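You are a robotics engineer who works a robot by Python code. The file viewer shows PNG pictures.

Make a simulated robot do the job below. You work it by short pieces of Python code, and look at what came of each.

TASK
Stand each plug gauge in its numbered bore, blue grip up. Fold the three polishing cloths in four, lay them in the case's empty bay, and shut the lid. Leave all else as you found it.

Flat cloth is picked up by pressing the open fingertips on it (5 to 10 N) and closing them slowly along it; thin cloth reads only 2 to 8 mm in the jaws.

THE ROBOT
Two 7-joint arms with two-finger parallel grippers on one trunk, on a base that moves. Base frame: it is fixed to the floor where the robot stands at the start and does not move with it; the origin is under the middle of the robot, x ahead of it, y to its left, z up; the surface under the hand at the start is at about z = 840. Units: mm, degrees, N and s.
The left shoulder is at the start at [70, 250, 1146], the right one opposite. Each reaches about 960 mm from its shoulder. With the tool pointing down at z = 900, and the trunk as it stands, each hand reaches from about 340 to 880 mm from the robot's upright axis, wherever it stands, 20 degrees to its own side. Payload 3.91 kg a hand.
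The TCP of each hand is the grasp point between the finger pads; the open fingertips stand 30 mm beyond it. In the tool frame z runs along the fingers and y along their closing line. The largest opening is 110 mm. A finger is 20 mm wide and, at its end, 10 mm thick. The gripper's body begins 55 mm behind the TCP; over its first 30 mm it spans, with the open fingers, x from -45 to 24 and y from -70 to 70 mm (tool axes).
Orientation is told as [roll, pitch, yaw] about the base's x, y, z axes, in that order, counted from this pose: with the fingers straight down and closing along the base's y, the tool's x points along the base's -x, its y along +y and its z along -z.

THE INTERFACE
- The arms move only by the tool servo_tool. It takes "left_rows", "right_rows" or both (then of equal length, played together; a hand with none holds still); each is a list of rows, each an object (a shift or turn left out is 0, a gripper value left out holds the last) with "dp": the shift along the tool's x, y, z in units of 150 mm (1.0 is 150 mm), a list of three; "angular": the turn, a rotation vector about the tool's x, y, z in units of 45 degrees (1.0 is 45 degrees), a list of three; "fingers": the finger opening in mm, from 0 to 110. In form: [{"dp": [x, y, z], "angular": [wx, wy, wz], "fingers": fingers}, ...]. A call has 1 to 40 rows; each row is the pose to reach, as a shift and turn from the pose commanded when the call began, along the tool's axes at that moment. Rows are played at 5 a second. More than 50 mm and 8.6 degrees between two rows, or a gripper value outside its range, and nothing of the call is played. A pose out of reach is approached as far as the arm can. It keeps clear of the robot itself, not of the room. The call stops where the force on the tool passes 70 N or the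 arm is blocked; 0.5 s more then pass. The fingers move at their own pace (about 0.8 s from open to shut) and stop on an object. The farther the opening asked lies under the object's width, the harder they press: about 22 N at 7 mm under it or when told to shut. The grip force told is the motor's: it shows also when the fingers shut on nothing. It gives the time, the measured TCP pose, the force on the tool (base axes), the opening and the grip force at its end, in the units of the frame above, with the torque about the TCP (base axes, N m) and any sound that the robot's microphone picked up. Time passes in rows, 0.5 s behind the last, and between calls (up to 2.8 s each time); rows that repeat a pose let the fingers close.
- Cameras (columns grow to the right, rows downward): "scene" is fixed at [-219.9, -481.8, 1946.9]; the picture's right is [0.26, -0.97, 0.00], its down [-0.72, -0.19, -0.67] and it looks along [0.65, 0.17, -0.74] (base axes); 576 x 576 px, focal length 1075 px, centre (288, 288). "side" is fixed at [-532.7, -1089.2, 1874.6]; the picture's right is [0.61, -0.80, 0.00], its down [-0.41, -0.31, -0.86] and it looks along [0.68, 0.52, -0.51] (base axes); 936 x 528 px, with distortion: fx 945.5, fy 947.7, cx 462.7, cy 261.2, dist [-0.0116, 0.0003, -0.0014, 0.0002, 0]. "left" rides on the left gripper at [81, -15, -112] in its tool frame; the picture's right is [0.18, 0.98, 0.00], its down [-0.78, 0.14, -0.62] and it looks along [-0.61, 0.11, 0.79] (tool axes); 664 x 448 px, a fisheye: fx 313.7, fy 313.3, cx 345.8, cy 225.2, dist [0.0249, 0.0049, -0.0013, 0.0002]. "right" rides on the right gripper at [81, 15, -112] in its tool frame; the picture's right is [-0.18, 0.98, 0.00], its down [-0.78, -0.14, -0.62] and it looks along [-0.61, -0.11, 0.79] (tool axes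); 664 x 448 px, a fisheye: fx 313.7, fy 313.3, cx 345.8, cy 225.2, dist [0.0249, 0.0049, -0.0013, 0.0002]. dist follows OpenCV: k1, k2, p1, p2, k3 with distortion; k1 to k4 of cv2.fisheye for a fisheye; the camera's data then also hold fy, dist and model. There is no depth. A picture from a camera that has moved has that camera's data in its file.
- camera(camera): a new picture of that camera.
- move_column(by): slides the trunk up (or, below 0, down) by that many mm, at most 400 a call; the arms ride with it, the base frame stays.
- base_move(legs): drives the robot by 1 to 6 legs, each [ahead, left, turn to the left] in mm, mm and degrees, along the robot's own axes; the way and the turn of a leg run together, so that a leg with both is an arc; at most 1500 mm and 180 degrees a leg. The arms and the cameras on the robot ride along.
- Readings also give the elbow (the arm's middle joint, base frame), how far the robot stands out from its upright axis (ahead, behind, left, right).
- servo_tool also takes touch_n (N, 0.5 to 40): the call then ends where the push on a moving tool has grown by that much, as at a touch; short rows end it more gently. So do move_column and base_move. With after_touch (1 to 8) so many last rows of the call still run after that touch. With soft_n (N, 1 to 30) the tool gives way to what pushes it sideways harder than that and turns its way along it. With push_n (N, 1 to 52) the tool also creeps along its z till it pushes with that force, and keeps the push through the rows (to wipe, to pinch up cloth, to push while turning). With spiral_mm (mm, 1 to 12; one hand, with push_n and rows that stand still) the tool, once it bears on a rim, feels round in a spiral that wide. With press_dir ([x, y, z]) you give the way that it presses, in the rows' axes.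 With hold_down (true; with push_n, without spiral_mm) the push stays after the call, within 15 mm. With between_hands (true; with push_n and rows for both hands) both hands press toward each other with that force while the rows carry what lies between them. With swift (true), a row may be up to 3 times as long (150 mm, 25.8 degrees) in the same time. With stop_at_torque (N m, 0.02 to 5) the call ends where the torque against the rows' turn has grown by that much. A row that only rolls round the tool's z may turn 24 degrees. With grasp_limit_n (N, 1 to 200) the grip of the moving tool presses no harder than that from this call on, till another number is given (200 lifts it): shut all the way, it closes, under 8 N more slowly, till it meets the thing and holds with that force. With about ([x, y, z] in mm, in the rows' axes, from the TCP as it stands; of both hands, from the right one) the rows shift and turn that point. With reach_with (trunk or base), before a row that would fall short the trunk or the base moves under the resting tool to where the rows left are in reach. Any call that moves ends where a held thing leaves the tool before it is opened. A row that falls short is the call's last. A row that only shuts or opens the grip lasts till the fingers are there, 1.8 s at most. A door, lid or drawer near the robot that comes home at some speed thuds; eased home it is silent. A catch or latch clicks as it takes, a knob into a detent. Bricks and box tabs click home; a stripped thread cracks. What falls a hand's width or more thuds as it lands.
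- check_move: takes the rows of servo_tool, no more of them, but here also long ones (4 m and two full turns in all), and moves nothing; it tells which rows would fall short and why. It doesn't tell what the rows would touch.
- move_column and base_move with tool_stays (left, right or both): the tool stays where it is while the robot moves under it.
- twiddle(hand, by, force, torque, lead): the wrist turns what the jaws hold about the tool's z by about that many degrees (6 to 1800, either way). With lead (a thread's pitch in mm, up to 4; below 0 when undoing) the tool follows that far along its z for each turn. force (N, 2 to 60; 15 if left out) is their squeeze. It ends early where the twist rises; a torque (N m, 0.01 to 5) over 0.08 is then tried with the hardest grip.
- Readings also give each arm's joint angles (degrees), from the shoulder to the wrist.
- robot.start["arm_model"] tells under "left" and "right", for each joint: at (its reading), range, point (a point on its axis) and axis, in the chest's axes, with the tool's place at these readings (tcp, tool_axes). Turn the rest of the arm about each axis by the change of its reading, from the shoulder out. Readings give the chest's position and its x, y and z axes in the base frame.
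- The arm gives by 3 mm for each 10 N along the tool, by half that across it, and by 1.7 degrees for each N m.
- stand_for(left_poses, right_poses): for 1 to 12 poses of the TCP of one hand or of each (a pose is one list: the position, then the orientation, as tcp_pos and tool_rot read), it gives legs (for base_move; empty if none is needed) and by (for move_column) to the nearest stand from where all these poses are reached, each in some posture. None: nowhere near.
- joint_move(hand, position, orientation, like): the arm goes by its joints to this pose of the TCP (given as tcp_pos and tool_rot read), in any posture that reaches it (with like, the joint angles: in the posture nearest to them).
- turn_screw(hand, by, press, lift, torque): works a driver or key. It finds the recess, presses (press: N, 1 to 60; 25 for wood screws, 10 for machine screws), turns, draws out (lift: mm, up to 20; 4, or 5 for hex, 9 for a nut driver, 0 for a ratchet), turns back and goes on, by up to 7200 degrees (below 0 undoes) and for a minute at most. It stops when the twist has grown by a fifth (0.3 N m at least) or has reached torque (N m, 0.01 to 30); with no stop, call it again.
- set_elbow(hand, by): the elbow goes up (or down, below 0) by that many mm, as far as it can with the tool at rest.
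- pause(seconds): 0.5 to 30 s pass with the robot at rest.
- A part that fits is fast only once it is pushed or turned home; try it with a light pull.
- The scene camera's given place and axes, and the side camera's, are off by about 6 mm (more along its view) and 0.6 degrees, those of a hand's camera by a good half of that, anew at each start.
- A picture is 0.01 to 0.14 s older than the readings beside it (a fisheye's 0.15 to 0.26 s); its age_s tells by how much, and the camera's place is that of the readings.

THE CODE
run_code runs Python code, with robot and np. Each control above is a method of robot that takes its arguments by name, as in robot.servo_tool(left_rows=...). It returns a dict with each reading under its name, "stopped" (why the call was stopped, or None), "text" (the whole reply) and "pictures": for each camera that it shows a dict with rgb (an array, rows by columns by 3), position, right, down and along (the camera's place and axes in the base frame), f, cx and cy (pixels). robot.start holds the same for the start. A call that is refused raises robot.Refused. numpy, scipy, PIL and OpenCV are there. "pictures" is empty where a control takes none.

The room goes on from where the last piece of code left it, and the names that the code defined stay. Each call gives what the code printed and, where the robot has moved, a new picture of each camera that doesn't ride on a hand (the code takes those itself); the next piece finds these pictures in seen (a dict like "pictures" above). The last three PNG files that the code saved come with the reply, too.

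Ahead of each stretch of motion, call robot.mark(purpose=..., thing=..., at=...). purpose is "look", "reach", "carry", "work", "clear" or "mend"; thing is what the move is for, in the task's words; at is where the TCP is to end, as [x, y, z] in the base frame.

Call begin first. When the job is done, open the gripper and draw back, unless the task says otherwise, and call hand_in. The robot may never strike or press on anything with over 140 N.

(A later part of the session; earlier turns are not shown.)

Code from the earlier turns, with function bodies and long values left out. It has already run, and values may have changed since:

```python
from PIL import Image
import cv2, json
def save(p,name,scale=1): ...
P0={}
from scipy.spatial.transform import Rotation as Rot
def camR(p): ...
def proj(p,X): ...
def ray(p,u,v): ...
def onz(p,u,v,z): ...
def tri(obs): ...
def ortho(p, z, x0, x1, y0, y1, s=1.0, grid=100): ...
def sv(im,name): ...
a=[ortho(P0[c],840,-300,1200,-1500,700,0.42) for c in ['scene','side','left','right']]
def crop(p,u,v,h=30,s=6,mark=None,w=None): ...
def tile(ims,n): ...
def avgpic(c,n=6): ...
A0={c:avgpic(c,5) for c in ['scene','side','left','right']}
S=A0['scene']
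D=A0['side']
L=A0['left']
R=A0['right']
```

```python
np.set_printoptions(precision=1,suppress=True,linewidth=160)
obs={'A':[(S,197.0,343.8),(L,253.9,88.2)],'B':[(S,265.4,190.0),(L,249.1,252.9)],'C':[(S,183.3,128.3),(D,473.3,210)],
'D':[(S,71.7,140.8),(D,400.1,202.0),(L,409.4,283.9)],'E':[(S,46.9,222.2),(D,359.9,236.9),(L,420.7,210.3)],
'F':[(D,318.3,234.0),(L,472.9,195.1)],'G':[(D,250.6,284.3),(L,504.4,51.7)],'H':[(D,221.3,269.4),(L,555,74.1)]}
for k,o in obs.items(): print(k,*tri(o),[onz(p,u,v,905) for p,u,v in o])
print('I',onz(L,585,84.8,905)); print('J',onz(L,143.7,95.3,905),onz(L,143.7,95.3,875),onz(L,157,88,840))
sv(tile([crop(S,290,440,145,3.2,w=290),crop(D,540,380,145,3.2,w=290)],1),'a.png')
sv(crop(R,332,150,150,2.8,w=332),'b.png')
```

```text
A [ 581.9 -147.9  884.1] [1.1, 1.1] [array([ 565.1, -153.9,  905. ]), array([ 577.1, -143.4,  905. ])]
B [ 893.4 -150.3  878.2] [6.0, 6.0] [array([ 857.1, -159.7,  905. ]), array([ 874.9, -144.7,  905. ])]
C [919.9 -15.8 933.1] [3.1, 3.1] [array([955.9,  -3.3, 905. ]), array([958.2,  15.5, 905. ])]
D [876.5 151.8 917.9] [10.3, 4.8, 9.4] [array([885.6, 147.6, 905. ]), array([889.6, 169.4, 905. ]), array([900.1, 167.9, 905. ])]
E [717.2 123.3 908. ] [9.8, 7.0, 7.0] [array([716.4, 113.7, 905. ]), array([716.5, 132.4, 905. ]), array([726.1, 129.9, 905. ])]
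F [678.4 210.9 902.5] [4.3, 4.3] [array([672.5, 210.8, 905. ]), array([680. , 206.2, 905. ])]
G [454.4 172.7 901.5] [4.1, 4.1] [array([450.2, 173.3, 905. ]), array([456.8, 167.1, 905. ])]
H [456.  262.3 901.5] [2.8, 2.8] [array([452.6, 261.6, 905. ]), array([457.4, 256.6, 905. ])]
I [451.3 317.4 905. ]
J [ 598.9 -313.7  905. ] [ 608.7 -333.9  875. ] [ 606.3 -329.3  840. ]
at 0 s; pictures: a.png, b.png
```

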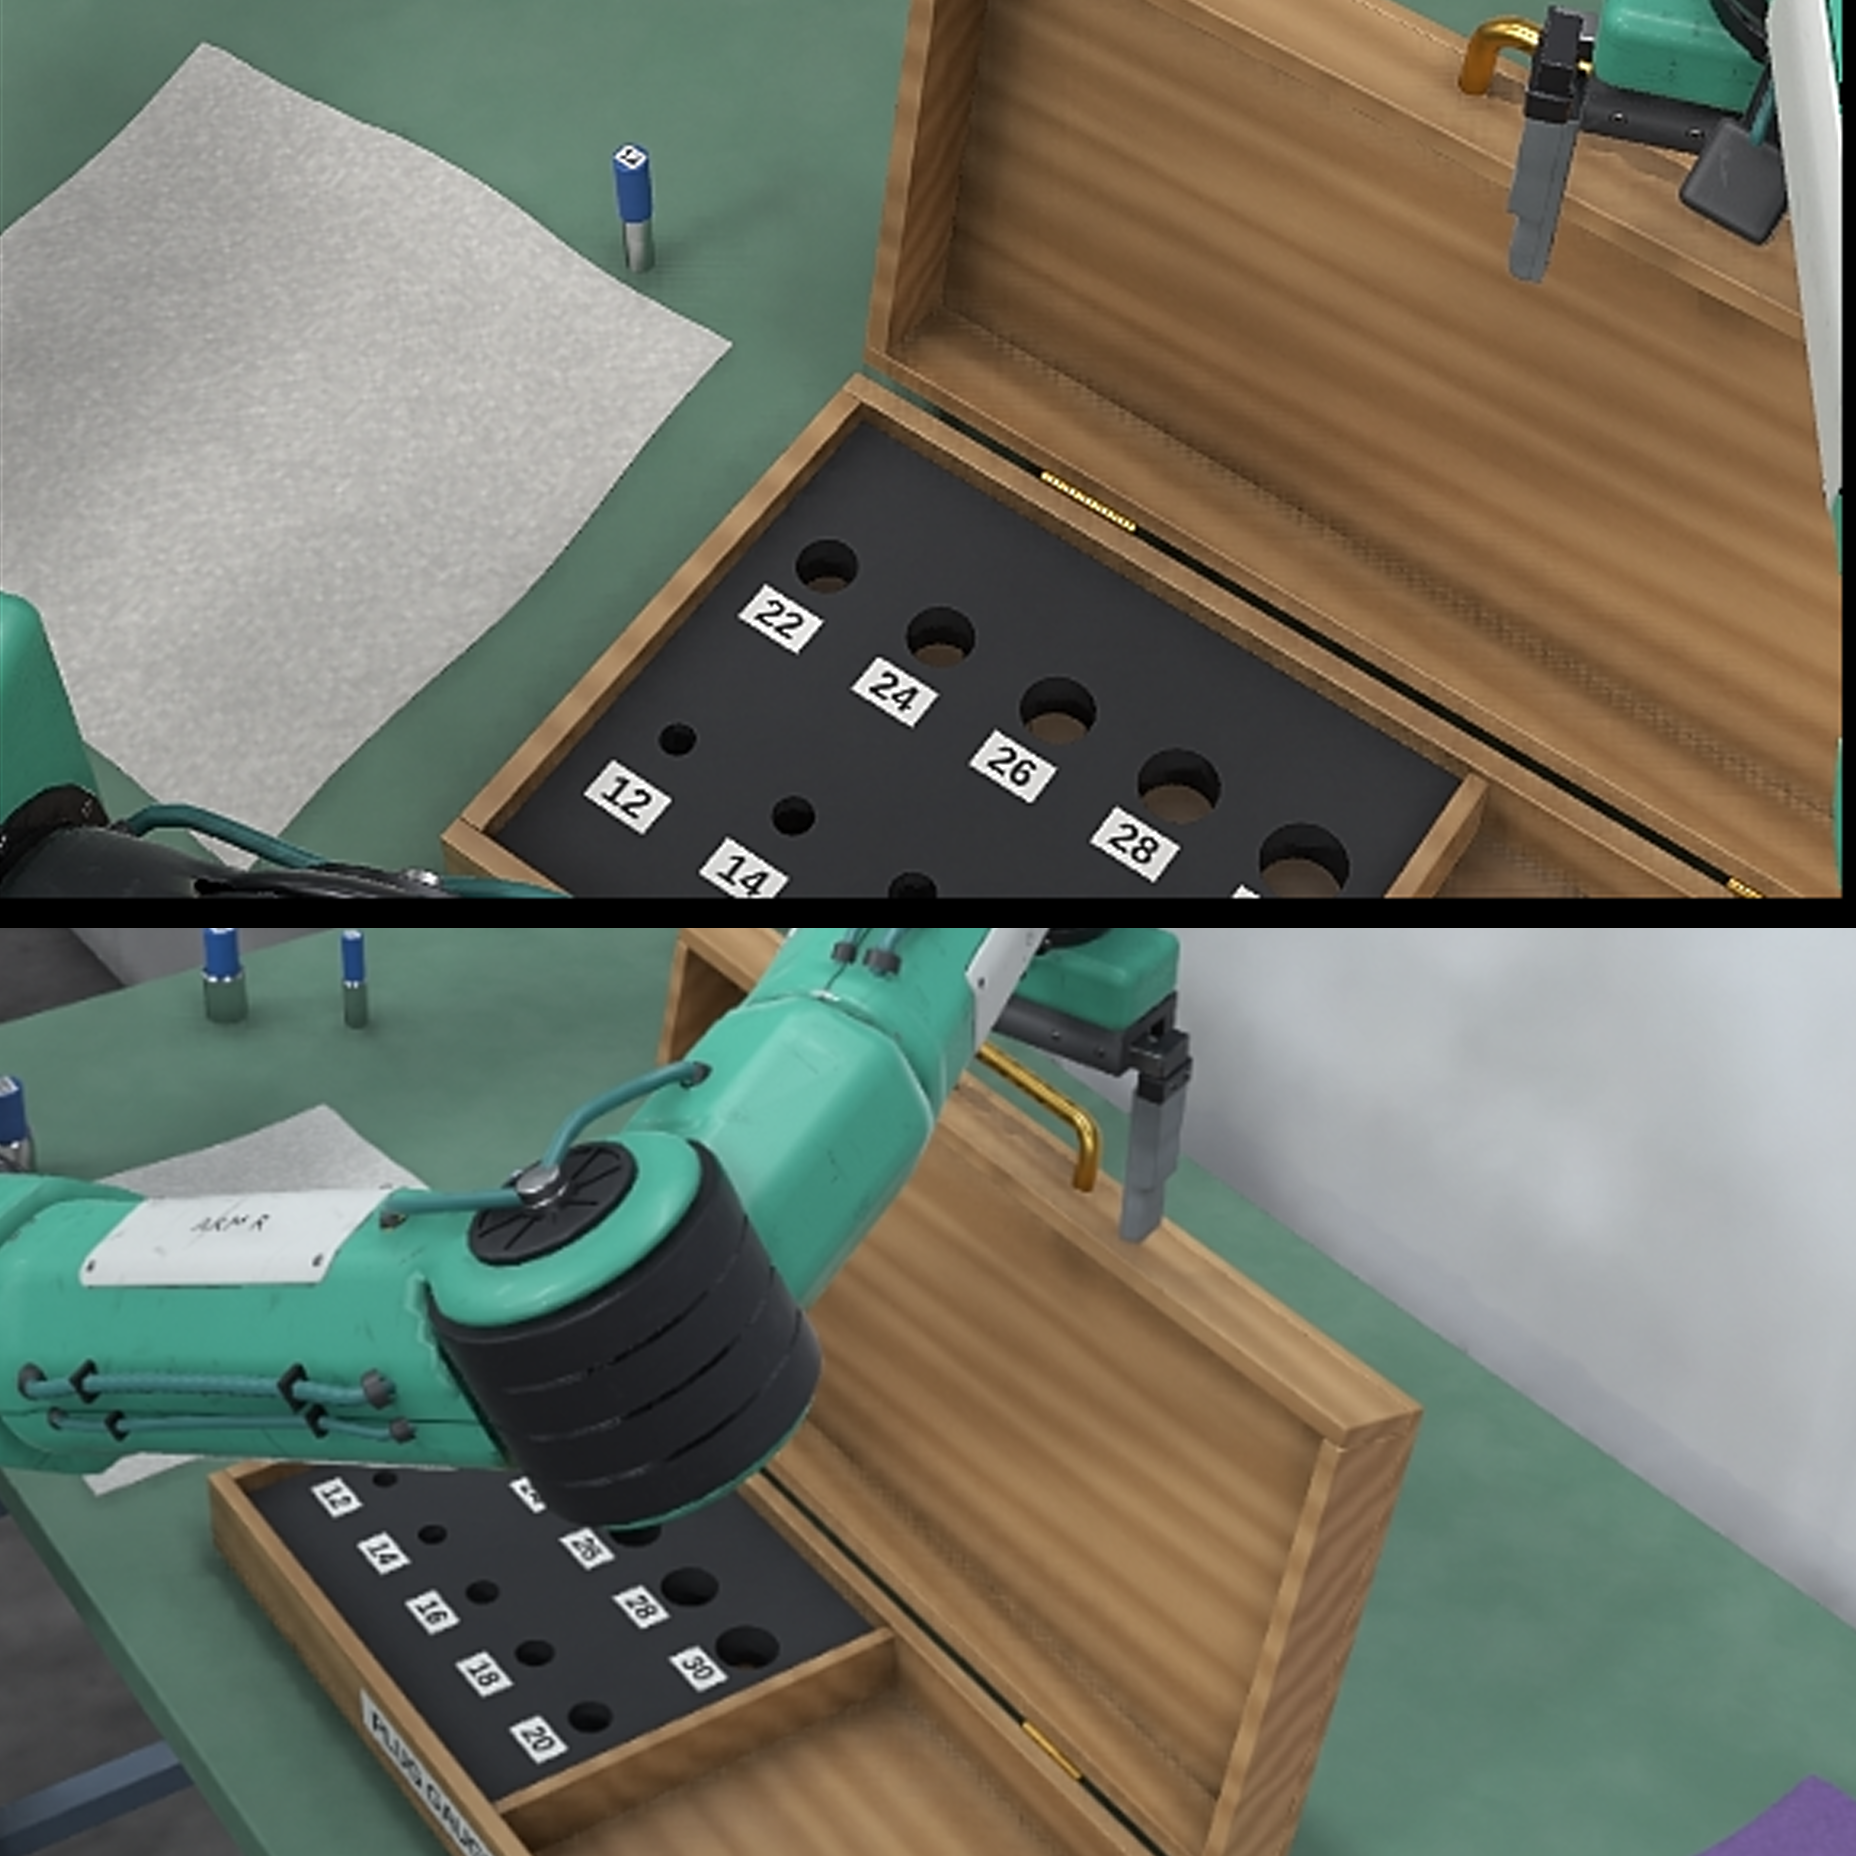

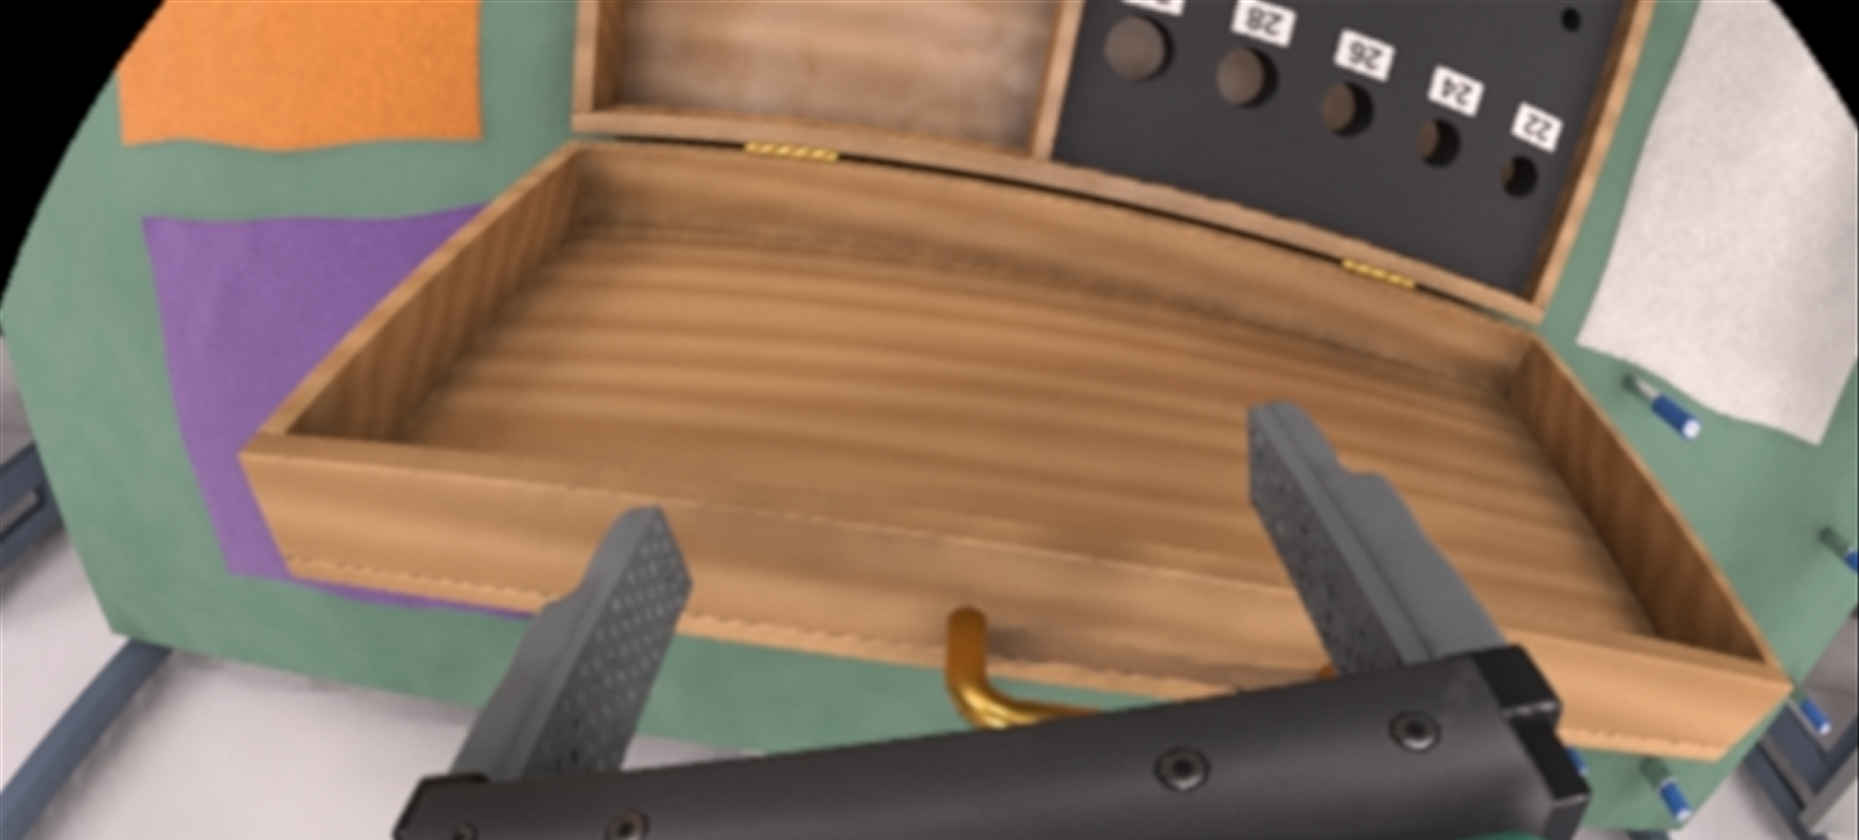

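```python
from scipy.optimize import least_squares
s_=lambda x,y:('scene',x/3.2,295+y/3.2); d_=lambda x,y:('side',250+x/3.2,235+(y-928)/3.2); r_=lambda x,y:('right',x/2.8,y/2.8)
s25=lambda x,y:('scene',(x-.75)/2.5,(y-.75)/2.5); d2=lambda x,y:('side',(x-.5)/2,(y-.5)/2); l2=lambda x,y:('left',(x-.5)/2,(y-.5)/2); r2=lambda x,y:('right',(x-.5)/2,(y-.5)/2)
nm={id(S):'scene',id(D):'side',id(L):'left'}
O={k:[(nm[id(p)],u,v) for p,u,v in o] for k,o in obs.items()}
O['A'].append(r_(1691,428)); O['C'].append(r_(1683,815)); O['D'].append(r_(1823,727))
O.update({'b22':[s_(827,566),r_(1518,176)],'b24':[s_(940,636),r_(1438,142)],'b26':[s_(1058,710),r_(1347,109)],
'b28':[s_(1179,786),d_(689,1586),r_(1247,77)],'b30':[s_(1304,864),d_(747,1646),r_(1138,48)],
'b12':[s_(677,739),d_(385,1478),r_(1571,19)],'b14':[s_(793,815),d_(432,1534)],'b16':[s_(912,893),d_(482,1592)],
'cBL':[s_(857,374),r_(1540,320)],'cFL':[s_(441,833),d_(209,1478)],
'lidLo':[s25(783,587),d2(970,461),r_(1721,759),l2(120,337)],'lidLi':[s25(727,636),d2(925,468),r_(1790,688)],
'lidRo':[d_(1422,1409),r_(292,575)],'lidRi':[d_(1328,1422),r_(241,455)],
'wFL':[s_(205,43),d_(326,1104),r_(1817,444),l2(797,276)],'wFR':[s_(732,344),r_(1577,342),l2(473,113)],
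'tFL':[s25(383,245),d2(946,404)],'hinge1':[s_(1089,501),r_(1379,274),l2(256,35)],'hinge2':[d_(1053,1750),r_(792,151)],
'hR':[d_(1084,1186),r_(966,620)],'div':[s_(1481,774),d_(889,1630),r_(1041,158)]})
def adj(p,x):
    q=dict(p); Rm=Rot.from_rotvec(np.radians(x[3:6])).as_matrix()
    q['position']=np.asarray(p['position'])+x[:3]
    for k in ['right','down','along']: q[k]=Rm@np.asarray(p[k])
    return q
cn=['scene','side','left','right']; keys=list(O)
X0=np.array([tri([(A0[c],u,v) for c,u,v in O[k]])[0] for k in keys])
def res(x):
    cams={c:adj(A0[c],x[6*i:6*i+6]) for i,c in enumerate(cn)}; X=x[24:].reshape(-1,3); r=[]
    for i,c in enumerate(cn):
        sp,sa=(6,0.5) if i<2 else (3.5,0.35)
        r+=list(x[6*i:6*i+3]/sp)+list(x[6*i+3:6*i+6]/sa)
    for k,Xi in zip(keys,X):
        for c,u,v in O[k]: r+=list((proj(cams[c],Xi)-[u,v])/0.6)
    g=[X[keys.index(k),2] for k in 'ABCDEFGH']; r+=list((g-np.mean(g))/0.7)
    g=[X[keys.index(k),2] for k in keys if k[0]=='b']; r+=list((g-np.mean(g))/0.5)
    g=[X[keys.index(k),2] for k in ['wFL','wFR','tFL']]; r+=list((g-np.mean(g))/1.5)
    return np.array(r)
sol=least_squares(res,np.r_[np.zeros(24),X0.ravel()],loss='soft_l1')
print(sol.x[:24].reshape(4,6).round(2).tolist(), np.sqrt(np.mean(sol.fun**2)))
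CA={c:sol.x[6*i:6*i+6] for i,c in enumerate(cn)}; C0={c:adj(A0[c],CA[c]) for c in cn}
PT=dict(zip(keys,sol.x[24:].reshape(-1,3)))
d=PT['lidLo']-PT['lidRo']; d2_=PT['b22']-PT['b30']; print(np.degrees(np.arctan2(-d[0],d[1])),np.degrees(np.arctan2(-d2_[0],d2_[1])))
TH=np.radians(-20); Ut=np.array([np.cos(TH),np.sin(TH),0]); Vt=np.array([-np.sin(TH),np.cos(TH),0]); Zt=np.array([0,0,1.])
RT=np.array([Ut,Vt,Zt]).T
toT=lambda X:np.asarray(X,float)@RT; toW=lambda X:np.asarray(X,float)@RT.T
for k in keys: print(k,PT[k],toT(PT[k]))
```

```text
[[-1.35, 2.67, 6.1, -0.05, -0.25, 0.46], [1.03, -1.1, -1.57, -0.15, -0.29, 0.03], [-6.29, -1.22, 1.61, -0.05, 0.08, -0.34], [7.4, 0.71, -3.3, 0.0, 0.11, -0.22]] 0.46781655959781987
-19.947902265139206 -20.123200121924356
A [ 568.7 -144.8  909.8] [583.9  58.5 909.8]
B [ 863.3 -147.7  910. ] [861.8 156.5 910. ]
C [961.6  10.5 910. ] [900.  338.8 910. ]
D [889.7 161.6 910. ] [780.8 456.1 910. ]
E [718.1 125.3 910. ] [632.  363.3 910. ]
F [672.5 201.4 910. ] [563.1 419.2 910. ]
G [451.1 163.9 909.9] [367.8 308.3 909.9]
H [452.5 252.1 910. ] [339.  391.6 910. ]
b22 [ 431.9 -264.8  873.4] [ 496.5 -101.1  873.4]
b24 [ 414.4 -312.4  873.5] [ 496.3 -151.9  873.5]
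b26 [ 396.8 -360.7  873.4] [ 496.2 -203.2  873.4]
b28 [ 379.2 -408.6  873.5] [ 496.  -254.2  873.5]
b30 [ 361.7 -456.6  873.5] [ 496.  -305.4  873.5]
b12 [ 349.6 -233.9  873.5] [ 408.5 -100.2  873.5]
b14 [ 332.  -281.9  873.5] [ 408.4 -151.3  873.5]
b16 [ 314.7 -329.7  873.4] [ 408.5 -202.1  873.4]
cBL [ 506.2 -254.8  889.6] [562.8 -66.3 889.6]
cFL [ 289.3 -168.8  880.7] [329.5 -59.7 880.7]
lidLo [ 592.2 -283.9 1117.6] [ 653.6  -64.3 1117.6]
lidLi [ 552.9 -269.5 1122.7] [ 611.7  -64.1 1122.7]
lidRo [ 425.5 -743.2 1114.5] [ 654.1 -552.9 1114.5]
lidRi [ 383.9 -722.5 1125.5] [ 607.9 -547.7 1125.5]
wFL [630.6  72.8 842.4] [567.7 284.1 842.4]
wFR [ 539.5 -192.7  842.7] [572.9   3.4 842.7]
tFL [1100.4  116.7  841.8] [994.2 486.  841.8]
hinge1 [ 476.3 -352.   887.7] [ 568.  -167.9  887.7]
hinge2 [ 380.4 -614.6  886.2] [ 567.7 -447.4  886.2]
hR [ 473.9 -554.8 1119.5] [ 635.1 -359.2 1119.5]
div [ 405.6 -508.7  883.1] [ 555.1 -339.3  883.1]
at 0 s; pictures: none, as the robot has not moved
```

```python
def orthoT(p,z,u0,u1,v0,v1,s=1.0,grid=50,pts=None):
    us=u1-np.arange(int((u1-u0)*s))/s; vs=v1-np.arange(int((v1-v0)*s))/s
    U,V=np.meshgrid(us,vs,indexing='ij')
    uv=proj(p,toW(np.stack([U,V,np.full_like(U,z)],-1))).astype(np.float32)
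    im=np.ascontiguousarray(cv2.remap(p['rgb'],uv[...,0],uv[...,1],cv2.INTER_CUBIC))
    if grid:
        ov=im.copy(); tx=[]
        for x in np.arange(np.ceil(u0/grid)*grid,u1,grid):
            r=int(round((u1-x)*s)); cv2.line(ov,(0,r),(im.shape[1],r),(255,255,0),1); tx.append((str(int(x)),(2,r-2)))
        for y in np.arange(np.ceil(v0/grid)*grid,v1,grid):
            c=int(round((v1-y)*s)); cv2.line(ov,(c,0),(c,im.shape[0]),(255,255,0),1); tx.append((str(int(y)),(c+2,12)))
        im=cv2.addWeighted(ov,0.25,im,0.75,0)
        for t,o in tx: cv2.putText(im,t,o,0,0.4,(255,0,0),1)
    if pts is not None:
        for q in pts: cv2.drawMarker(im,(int(round((v1-q[1])*s)),int(round((u1-q[0])*s))),(255,0,0),cv2.MARKER_CROSS,11,1)
    return im
a=[orthoT(C0[c],841,150,1050,-1150,550,0.55,100) for c in cn]
sv(tile(a,2),'o.png')
PT['I']=onz(C0['left'],585,84.8,910); print('I',toT(PT['I']))
for z in (841,860,875,910): print('J',z,toT(onz(C0['left'],143.7,95.3,z)),toT(onz(C0['left'],157,88,z)))
sv(tile([crop(L,150,90,40,10),crop(D,230,450,100,4)],2),'a.png')
```

```text
I [312.8 446.5 910. ]
J 841 [ 697.8 -129.5  841. ] [ 675.4 -107.7  841. ]
J 860 [ 687.7 -119.5  860. ] [666.2 -98.6 860. ]
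J 875 [ 679.7 -111.7  875. ] [658.9 -91.5 875. ]
J 910 [661.1 -93.3 910. ] [641.9 -74.7 910. ]
at 0 s; pictures: o.png, a.png
```

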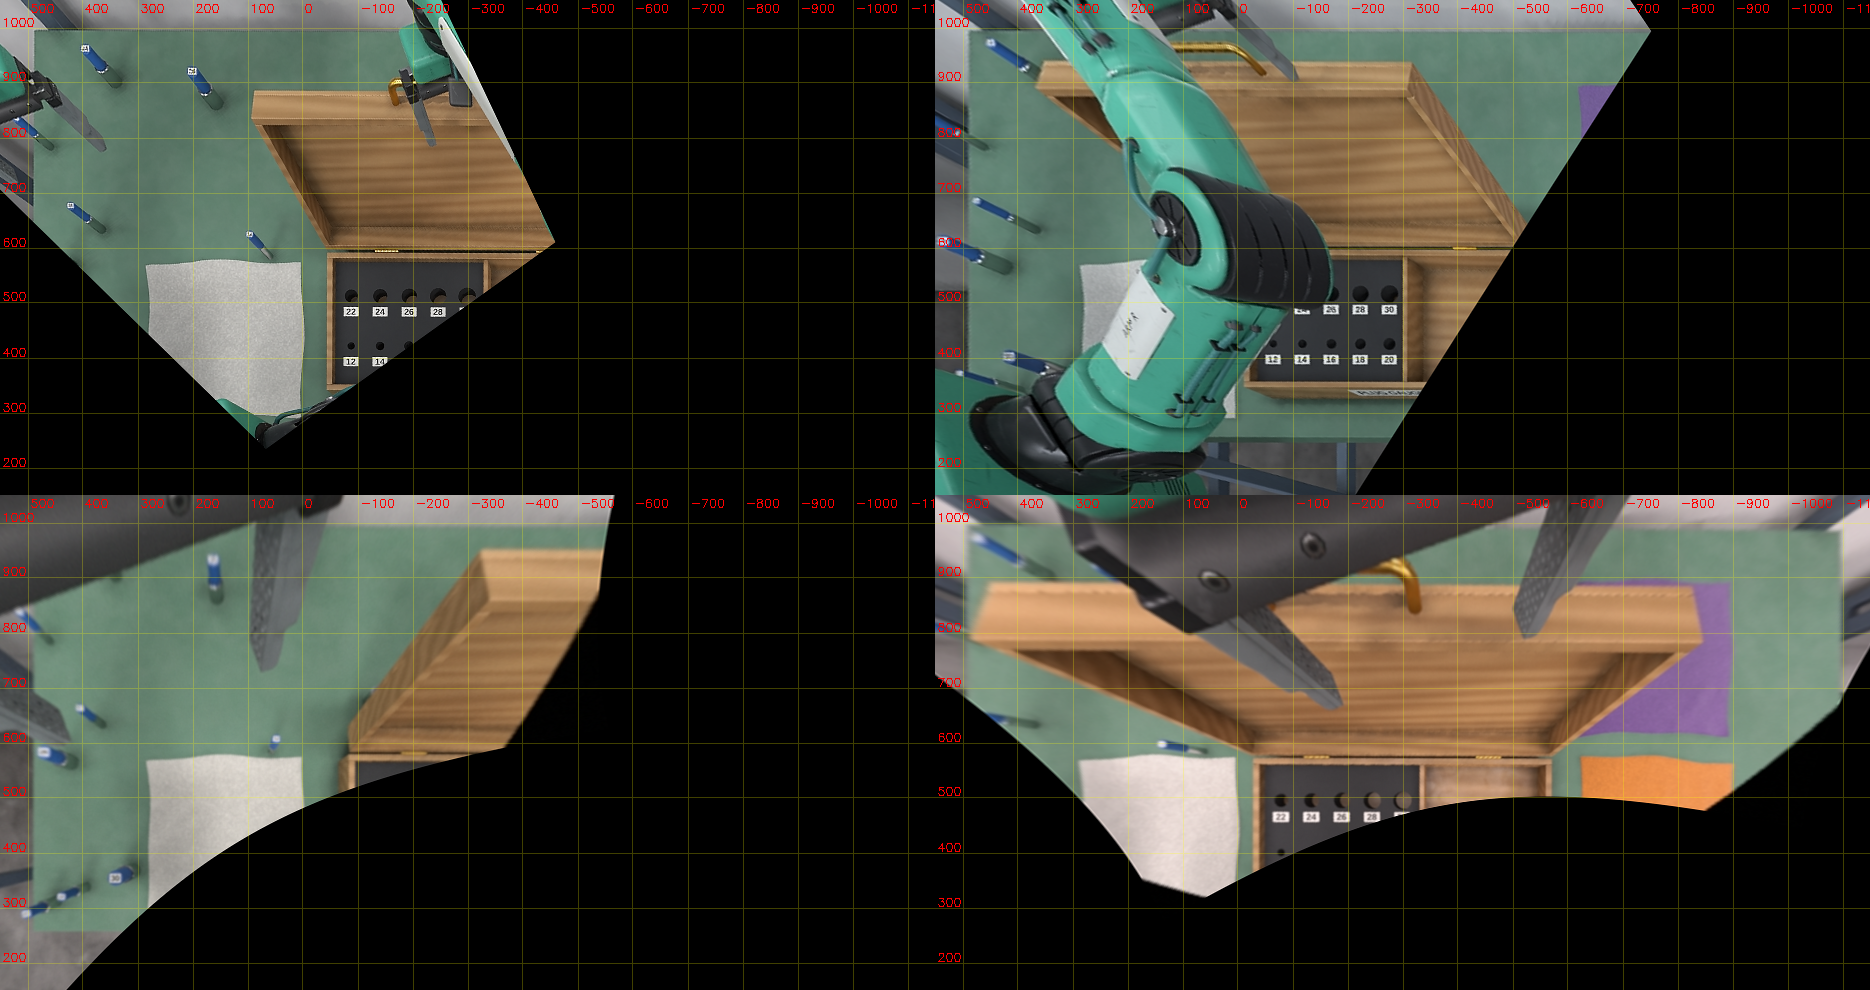

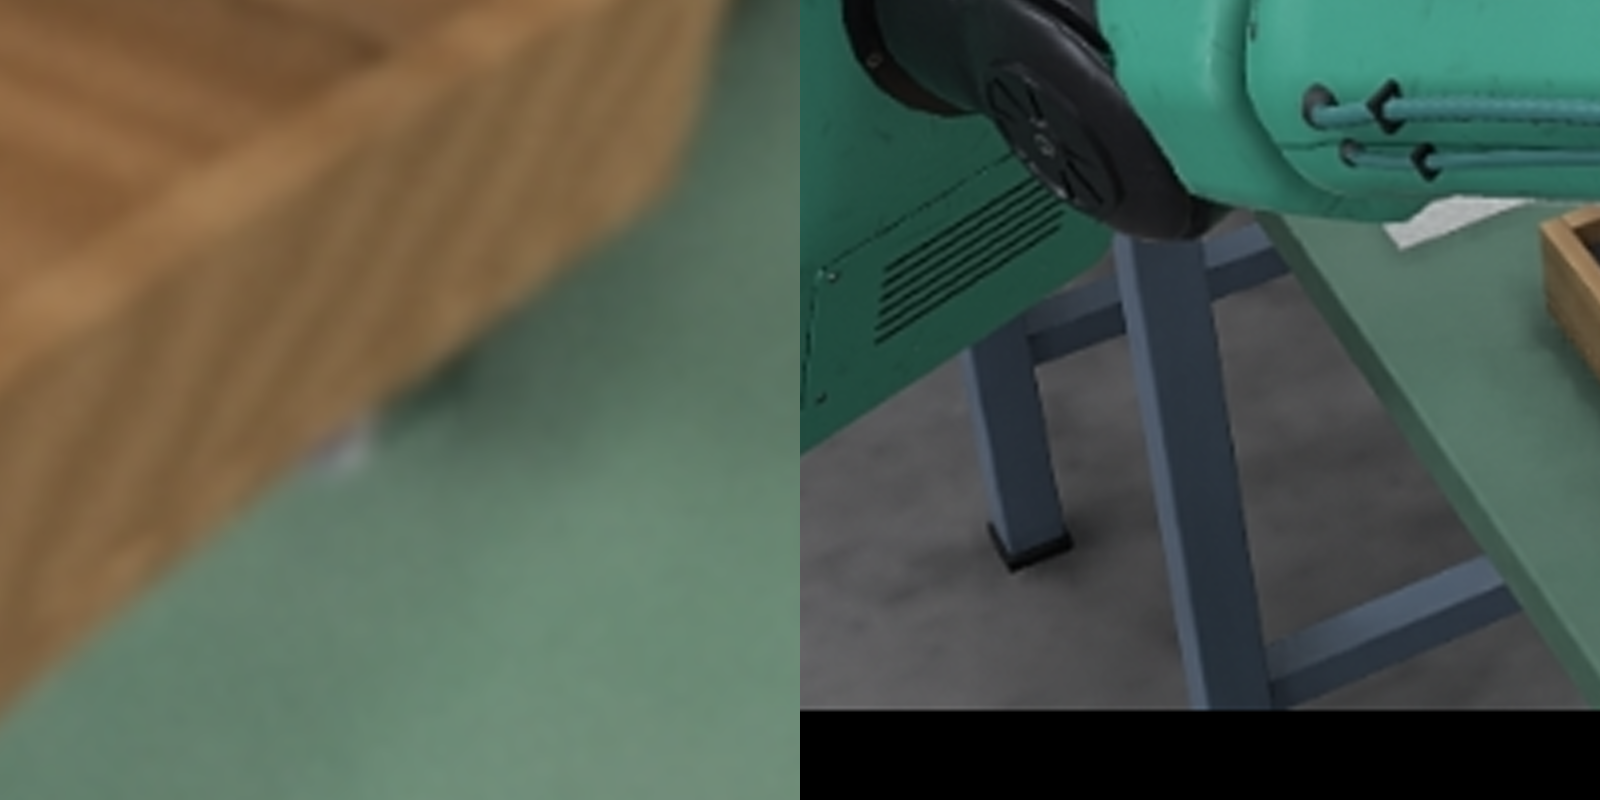

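```python
def onplane(p,u,v,n,d0):
    d=ray(p,u,v); o=np.asarray(p['position'],float); n=np.array(n,float); return o+d*(d0-n@o)/(n@d)
for uv in [(110,476),(93,305),(216,245),(200,423),(100,528),(88,468)]: print(uv,onplane(C0['side'],*uv,[0,1,0],-150))
R0=np.diag([-1.,1,-1])
def rpy2R(r): return Rot.from_euler('xyz',r,degrees=True).as_matrix()@R0
def R2rpy(M): return Rot.from_matrix(M@R0.T).as_euler('xyz',degrees=True)
print(rpy2R(robot.start['left_tool_rot']).round(3))
GA={k:toT(PT[k]) for k in 'ABCDEFGHI'}; GA['J']=np.array([670,-105,910.])
BO={12+2*i:np.array([408.5,-100.4-51.15*i,873.5]) for i in range(5)}; BO.update({22+2*i:np.array([496.2,-100.9-51.15*i,873.5]) for i in range(5)})
pose=lambda X,z,yaw=-20:[*map(float,toW([X[0],X[1],z])),0,0,yaw]
for ks,bs in [('ABCDEFGHI',[20,30,12]),('AEFGHI',[20,30,12]),('BCD',[20,30,12]),('AGHI',[20,30,12])]:
    r=robot.stand_for(left_poses=[pose(GA[k],910) for k in ks]+[pose(BO[b],920) for b in bs]); print(ks,r['text'])
AM=robot.start['arm_model']
def FK(h,q):
    m=AM[h]; Rm=np.eye(3); t=np.zeros(3); pts=[]
    for i in range(7):
        p=np.array(m['point'][i]); a=np.array(m['axis'][i]); a=a/np.linalg.norm(a)
        pts.append(Rm@p+t)
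        Ri=Rot.from_rotvec(a*np.radians(q[i]-m['at'][i])).as_matrix()
        t=Rm@(p-Ri@p)+t; Rm=Rm@Ri
    return Rm@np.array(m['tcp'])+t, Rm@np.array(m['tool_axes']).T, np.array(pts)
for h in ['left','right']:
    for q4 in [2,20,40,90,120,144]:
        q=list(AM[h]['at']); q[3]=q4; _,_,pts=FK(h,q); print(h,q4,np.linalg.norm(pts[5]-pts[1]).round(),end='; ')
    print(FK(h,[0,0,0,2,0,0,0]))
```

```text
(110, 476) [ -67.3 -150.   983.6]
(93, 305) [ -35.9 -150.  1239.6]
(216, 245) [ 155.4 -150.  1237.9]
(200, 423) [  82.6 -150.   974.8]
(100, 528) [ -98.5 -150.   912.5]
(88, 468) [ -93.4 -150.  1016.9]
[[-1. -0.  0.]
 [-0.  1. -0.]
 [ 0. -0. -1.]]
ABCDEFGHI legs: [[150.0, -150.0, 0.0], [0.0, 0.0, -30.0]]
by: 200.0
AEFGHI legs: [[75.0, -225.0, 0.0]]
by: 0.0
BCD legs: [[75.0, 0.0, 0.0], [0.0, 0.0, -60.0]]
by: 0.0
AGHI legs: [[0.0, -225.0, 0.0]]
by: 0.0
left 2 771.0; left 20 765.0; left 40 737.0; left 90 573.0; left 120 420.0; left 144 277.0; (array([  88.9,  250.3, -960.3]), array([[-1.,  0.,  0.],
       [-0.,  1., -0.],
       [-0., -0., -1.]]), array([[  66.4,  176.5,    0.2],
       [  66.4,  252.1,    0. ],
       [  66.7,  251.9, -120. ],
       [  87.6,  251.4, -400. ],
       [  72.1,  251.2, -519. ],
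       [  81.7,  250.7, -770.5],
       [  83.8,  250.6, -825.4]]))
right 2 771.0; right 20 765.0; right 40 737.0; right 90 573.0; right 120 420.0; right 144 277.0; (array([  88.9, -249.7, -959.3]), array([[-1., -0.,  0.],
       [-0.,  1., -0.],
       [-0., -0., -1.]]), array([[  66.4, -172.3,    0.9],
       [  66.4, -247.9,    1. ],
       [  66.7, -248.1, -119. ],
       [  87.7, -248.6, -398.9],
       [  72.1, -248.9, -518. ],
       [  81.6, -249.4, -769.4],
       [  83.7, -249.4, -824.4]]))
at 0 s; pictures: scene, side
```

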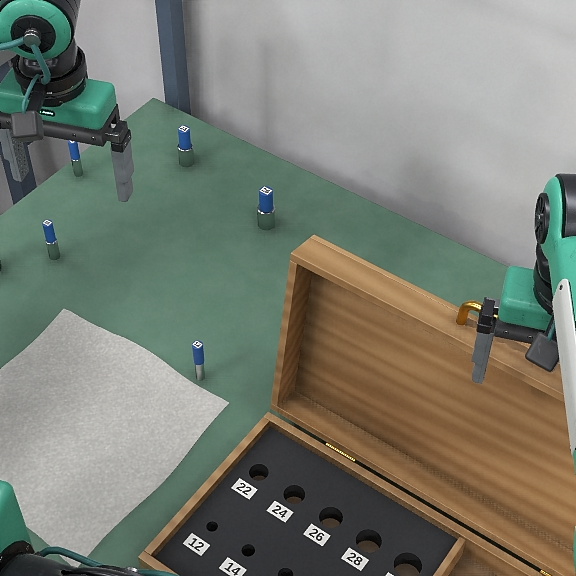

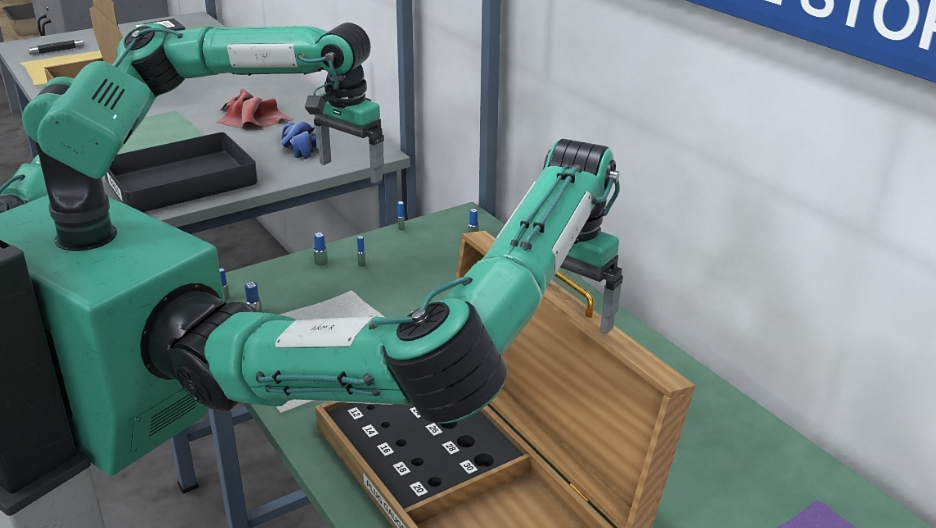

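```python
def Rz(a): return Rot.from_euler('z',a,degrees=True).as_matrix()
def toolT(yaw=0,pitch=0,roll=0):
    # orientation in table frame; pitch>0: fingers point away from camera side (ahead)
    return Rz(yaw)@Rot.from_euler('y',-pitch,degrees=True).as_matrix()@Rot.from_euler('x',roll,degrees=True).as_matrix()@R0
def _rv(a,t):
    K=np.array([[0,-a[2],a[1]],[a[2],0,-a[0]],[-a[1],a[0],0]]); return np.eye(3)+np.sin(t)*K+(1-np.cos(t))*K@K
MM={h:(np.array(AM[h]['point']),np.array(AM[h]['axis'])/np.linalg.norm(AM[h]['axis'],axis=1)[:,None],np.array(AM[h]['at']),np.array(AM[h]['range'])) for h in AM}
def FKJ(h,q):
    P,A,at,_=MM[h]; Rm=np.eye(3); t=np.zeros(3); pts=np.zeros((7,3)); ax=np.zeros((7,3))
    for i in range(7):
        pts[i]=Rm@P[i]+t; ax[i]=Rm@A[i]; Ri=_rv(A[i],np.radians(q[i]-at[i])); t=Rm@(P[i]-Ri@P[i])+t; Rm=Rm@Ri
    x=Rm@np.array(AM[h]['tcp'])+t
    return x,Rm@np.array(AM[h]['tool_axes']).T,pts,np.vstack([np.cross(ax,x-pts).T,200*ax.T])
def IK(h,X,Rm,q0,it=120):
    q=np.array(q0,float); lo,hi=MM[h][3].T
    for _ in range(it):
        x,Rc,pts,J=FKJ(h,q); e=np.r_[X-x,200*Rot.from_matrix(Rm@Rc.T).as_rotvec()]
        n=np.linalg.norm(e); e=e*min(1,80/max(n,1e-9))
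        Ji=J.T@np.linalg.inv(J@J.T+100*np.eye(6))
        g=np.exp(-(q-lo)/10)-np.exp(-(hi-q)/10)
        q=np.clip(q+np.degrees(Ji@e)+(np.eye(7)-Ji@J)@g*8,lo,hi)
    x,Rc,pts,J=FKJ(h,q)
    return q,np.linalg.norm(np.r_[X-x,200*Rot.from_matrix(Rm@Rc.T).as_rotvec()]),np.min(np.minimum(q-lo,hi-q)),pts
def test(h,stand,X,Rm,q0=None):
    u,v,hd,dz=stand; Rc=Rz(hd); c=np.array([u,v,1146+dz])
    q,e,mg,pts=IK(h,Rc.T@(np.asarray(X)-c),Rc.T@Rm,AM[h]['at'] if q0 is None else q0)
    return q,e,mg,pts@Rc.T+c
for stand in [(20,0,-25,0),(40,-30,-25,60),(60,-40,-20,80),(80,-60,-15,100),(120,-100,0,120)]:
    print(stand)
    for nme,X,yaw in [('C',[900,339,960],-10),('Cl',[900,339,912],-10),('B',[862,156,912],-10),('I',[313,446,912],0),('H',[339,392,912],0),('G',[368,308,912],0),('b20',[408,-305,920],-20),('b20h',[408,-305,1000],-20),('b30',[496,-305,920],-20),('b12',[408,-100,920],-20)]:
        q,e,mg,pts=test('left',stand,X,toolT(yaw)); print('  ',nme,q.round(),round(e,1),round(mg),pts[3].round())
```

```text
(20, 0, -25, 0)
   C [  92.   58.  -94.   45.  -88.   89. -172.] 19.2 0 [ 534.  399. 1154.]
   Cl [  86.   57.  -92.   45.  -88.   85. -172.] 20.1 0 [ 535.  398. 1131.]
   B [  92.   51. -102.   63.  -84.   82. -154.] 0.0 18 [ 555.  357. 1153.]
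   I [  35.  147.  -94.  144.  -88.   33. -161.] 2.1 0 [ 116.  493. 1410.]
   H [  60.  141.  -92.  144.  -96.   59. -146.] 41.2 0 [  63.  551. 1294.]
   G [  78.  125.  -95.  144. -101.   77. -125.] 81.6 0 [ 141.  596. 1188.]
   b20 [  97.    2. -103.   94.  -84.   77.  -84.] 0.0 25 [ 546.   29. 1192.]
   b20h [ 107.    3. -101.   94.  -74.   79.  -87.] 0.0 26 [ 535.   37. 1257.]
   b30 [  96.    6. -104.   85.  -82.   78.  -97.] 0.0 29 [ 557.   52. 1187.]
   b12 [ 101.   29. -108.  128.  -90.   75.  -78.] 0.0 16 [ 582.  212. 1208.]
(40, -30, -25, 60)
   C [  85.   62.  -91.   50.  -88.   84. -172.] 19.9 0 [ 536.  398. 1187.]
   Cl [  78.   61.  -88.   48.  -89.   80. -172.] 23.1 0 [ 538.  391. 1164.]
   B [  87.   55. -102.   67.  -86.   76. -153.] 0.0 19 [ 562.  355. 1189.]
   I [  15.  136.  -99.  138. -115.    9. -136.] 0.0 6 [ 265.  467. 1469.]
   H [  35.  135.  -99.  144. -112.   31. -136.] 0.1 0 [ 193.  507. 1422.]
   G [  64.  126. -104.  144. -115.   60. -125.] 60.5 0 [ 170.  559. 1295.]
   b20 [  91.    4. -105.  100.  -92.   75.  -79.] 0.0 27 [ 574.   12. 1207.]
   b20h [ 101.    5. -103.  102.  -82.   76.  -80.] 0.0 28 [ 570.   17. 1277.]
   b30 [  91.    9. -106.   92.  -89.   75.  -92.] 0.0 32 [ 586.   41. 1208.]
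   b12 [  92.   31. -110.  132. -102.   75.  -73.] 0.0 12 [ 606.  196. 1212.]
(60, -40, -20, 80)
   C [  83.   57.  -91.   50.  -89.   82. -172.] 18.1 0 [ 538.  401. 1198.]
   Cl [  78.   56.  -89.   47.  -89.   79. -172.] 22.2 0 [ 540.  393. 1175.]
   B [  85.   50. -102.   67.  -87.   75. -153.] 0.0 19 [ 565.  355. 1199.]
   I [  23.  132.  -99.  138. -116.   18. -139.] 0.0 6 [ 221.  501. 1457.]
   H [  45.  129. -102.  143. -116.   40. -137.] 0.0 1 [ 158.  535. 1392.]
   G [  66.  119. -108.  144. -120.   61. -123.] 51.4 0 [ 179.  568. 1290.]
   b20 [  86.   -1. -104.   99.  -96.   77.  -79.] 0.0 22 [ 575.   14. 1197.]
   b20h [  97.   -1. -102.  101.  -85.   77.  -80.] 0.0 22 [ 574.   16. 1273.]
   b30 [  88.    3. -105.   91.  -93.   75.  -92.] 0.0 26 [ 586.   42. 1205.]
   b12 [  89.   25. -111.  131. -105.   74.  -73.] 0.0 13 [ 609.  194. 1214.]
(80, -60, -15, 100)
   C [  82.   52.  -91.   49.  -89.   81. -172.] 22.5 0 [ 538.  393. 1207.]
   Cl [  77.   50.  -89.   45.  -89.   77. -172.] 27.7 0 [ 541.  382. 1184.]
   B [  83.   45. -102.   66.  -88.   73. -154.] 0.0 18 [ 564.  349. 1208.]
   I [  27.  127.  -98.  135. -115.   23. -143.] 0.0 9 [ 192.  513. 1446.]
   H [  49.  124. -104.  141. -117.   43. -140.] 0.0 3 [ 140.  538. 1378.]
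   G [  64.  113. -110.  144. -124.   60. -123.] 30.1 0 [ 183.  562. 1299.]
   b20 [  81.   -4. -103.   99. -100.   79.  -79.] 0.0 19 [ 576.   17. 1184.]
   b20h [  93.   -4. -101.  102.  -89.   78.  -79.] 0.0 19 [ 580.   15. 1265.]
   b30 [  84.   -0. -104.   91.  -96.   76.  -92.] 0.0 23 [ 588.   43. 1200.]
   b12 [  86.   22. -112.  131. -109.   75.  -73.] 0.0 13 [ 607.  195. 1212.]
(120, -100, 0, 120)
   C [  81.   31.  -91.   35.  -90.   80. -172.] 49.5 0 [ 534.  343. 1211.]
   Cl [  77.   28.  -91.   29.  -90.   77. -172.] 59.4 0 [ 539.  325. 1186.]
   B [  81.   27. -101.   57.  -89.   74. -160.] 0.0 12 [ 546.  319. 1206.]
   I [  39.  116.  -91.  131. -108.   41. -157.] 0.0 13 [  87.  521. 1386.]
   H [  61.  111. -104.  136. -115.   55. -148.] 0.0 8 [  76.  533. 1322.]
   G [  67.   98. -108.  142. -122.   64. -129.] 0.0 2 [ 148.  551. 1275.]
   b20 [  70.  -14. -101.   99. -110.   88.  -85.] 0.0 9 [ 546.   38. 1131.]
   b20h [ 83. -15. -98. 103. -97.  86. -82.] 0.0 8 [ 565.   29. 1221.]
   b30 [  74.  -11. -100.   90. -105.   83.  -97.] 0.0 12 [ 560.   57. 1158.]
   b12 [  82.   12. -113.  129. -112.   77.  -79.] 0.0 15 [ 577.  217. 1203.]
at 0 s; pictures: none, as the robot has not moved
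```

```python
def toolpose(r,h): return np.array(r[h+'_tcp_pos'],float),rpy2R(r[h+'_tool_rot'])
ims=[]
for h in ['left','right']:
    t,Rm=toolpose(robot.start,h); p=A0[h]
    print(h,Rm.T@(p['position']-t),(camR(p)@Rm).round(3).tolist())
    for sy in (-1,1):
        pts=np.array([[x,sy*y,z] for x in (-10,10) for y in (55,65) for z in (30,)]+[[x,sy*55,z] for x in (-10,10) for z in (0,-20)])
        uv=proj(p,pts@Rm.T+t); c=uv.mean(0).round(); print(c)
        ims.append(crop(p,c[0],c[1],55,8,mark=uv))
sv(tile(ims,2),'a.png')
```

```text
left [  81.   -14.4 -112.8] [[0.18, 0.984, 0.0], [-0.775, 0.142, -0.616], [-0.606, 0.111, 0.788]]
[225. 187.]
[457. 222.]
right [  81.5   15.8 -111.9] [[-0.177, 0.984, -0.0], [-0.775, -0.14, -0.616], [-0.606, -0.109, 0.788]]
[232. 224.]
[464. 190.]
at 0 s; pictures: a.png
```

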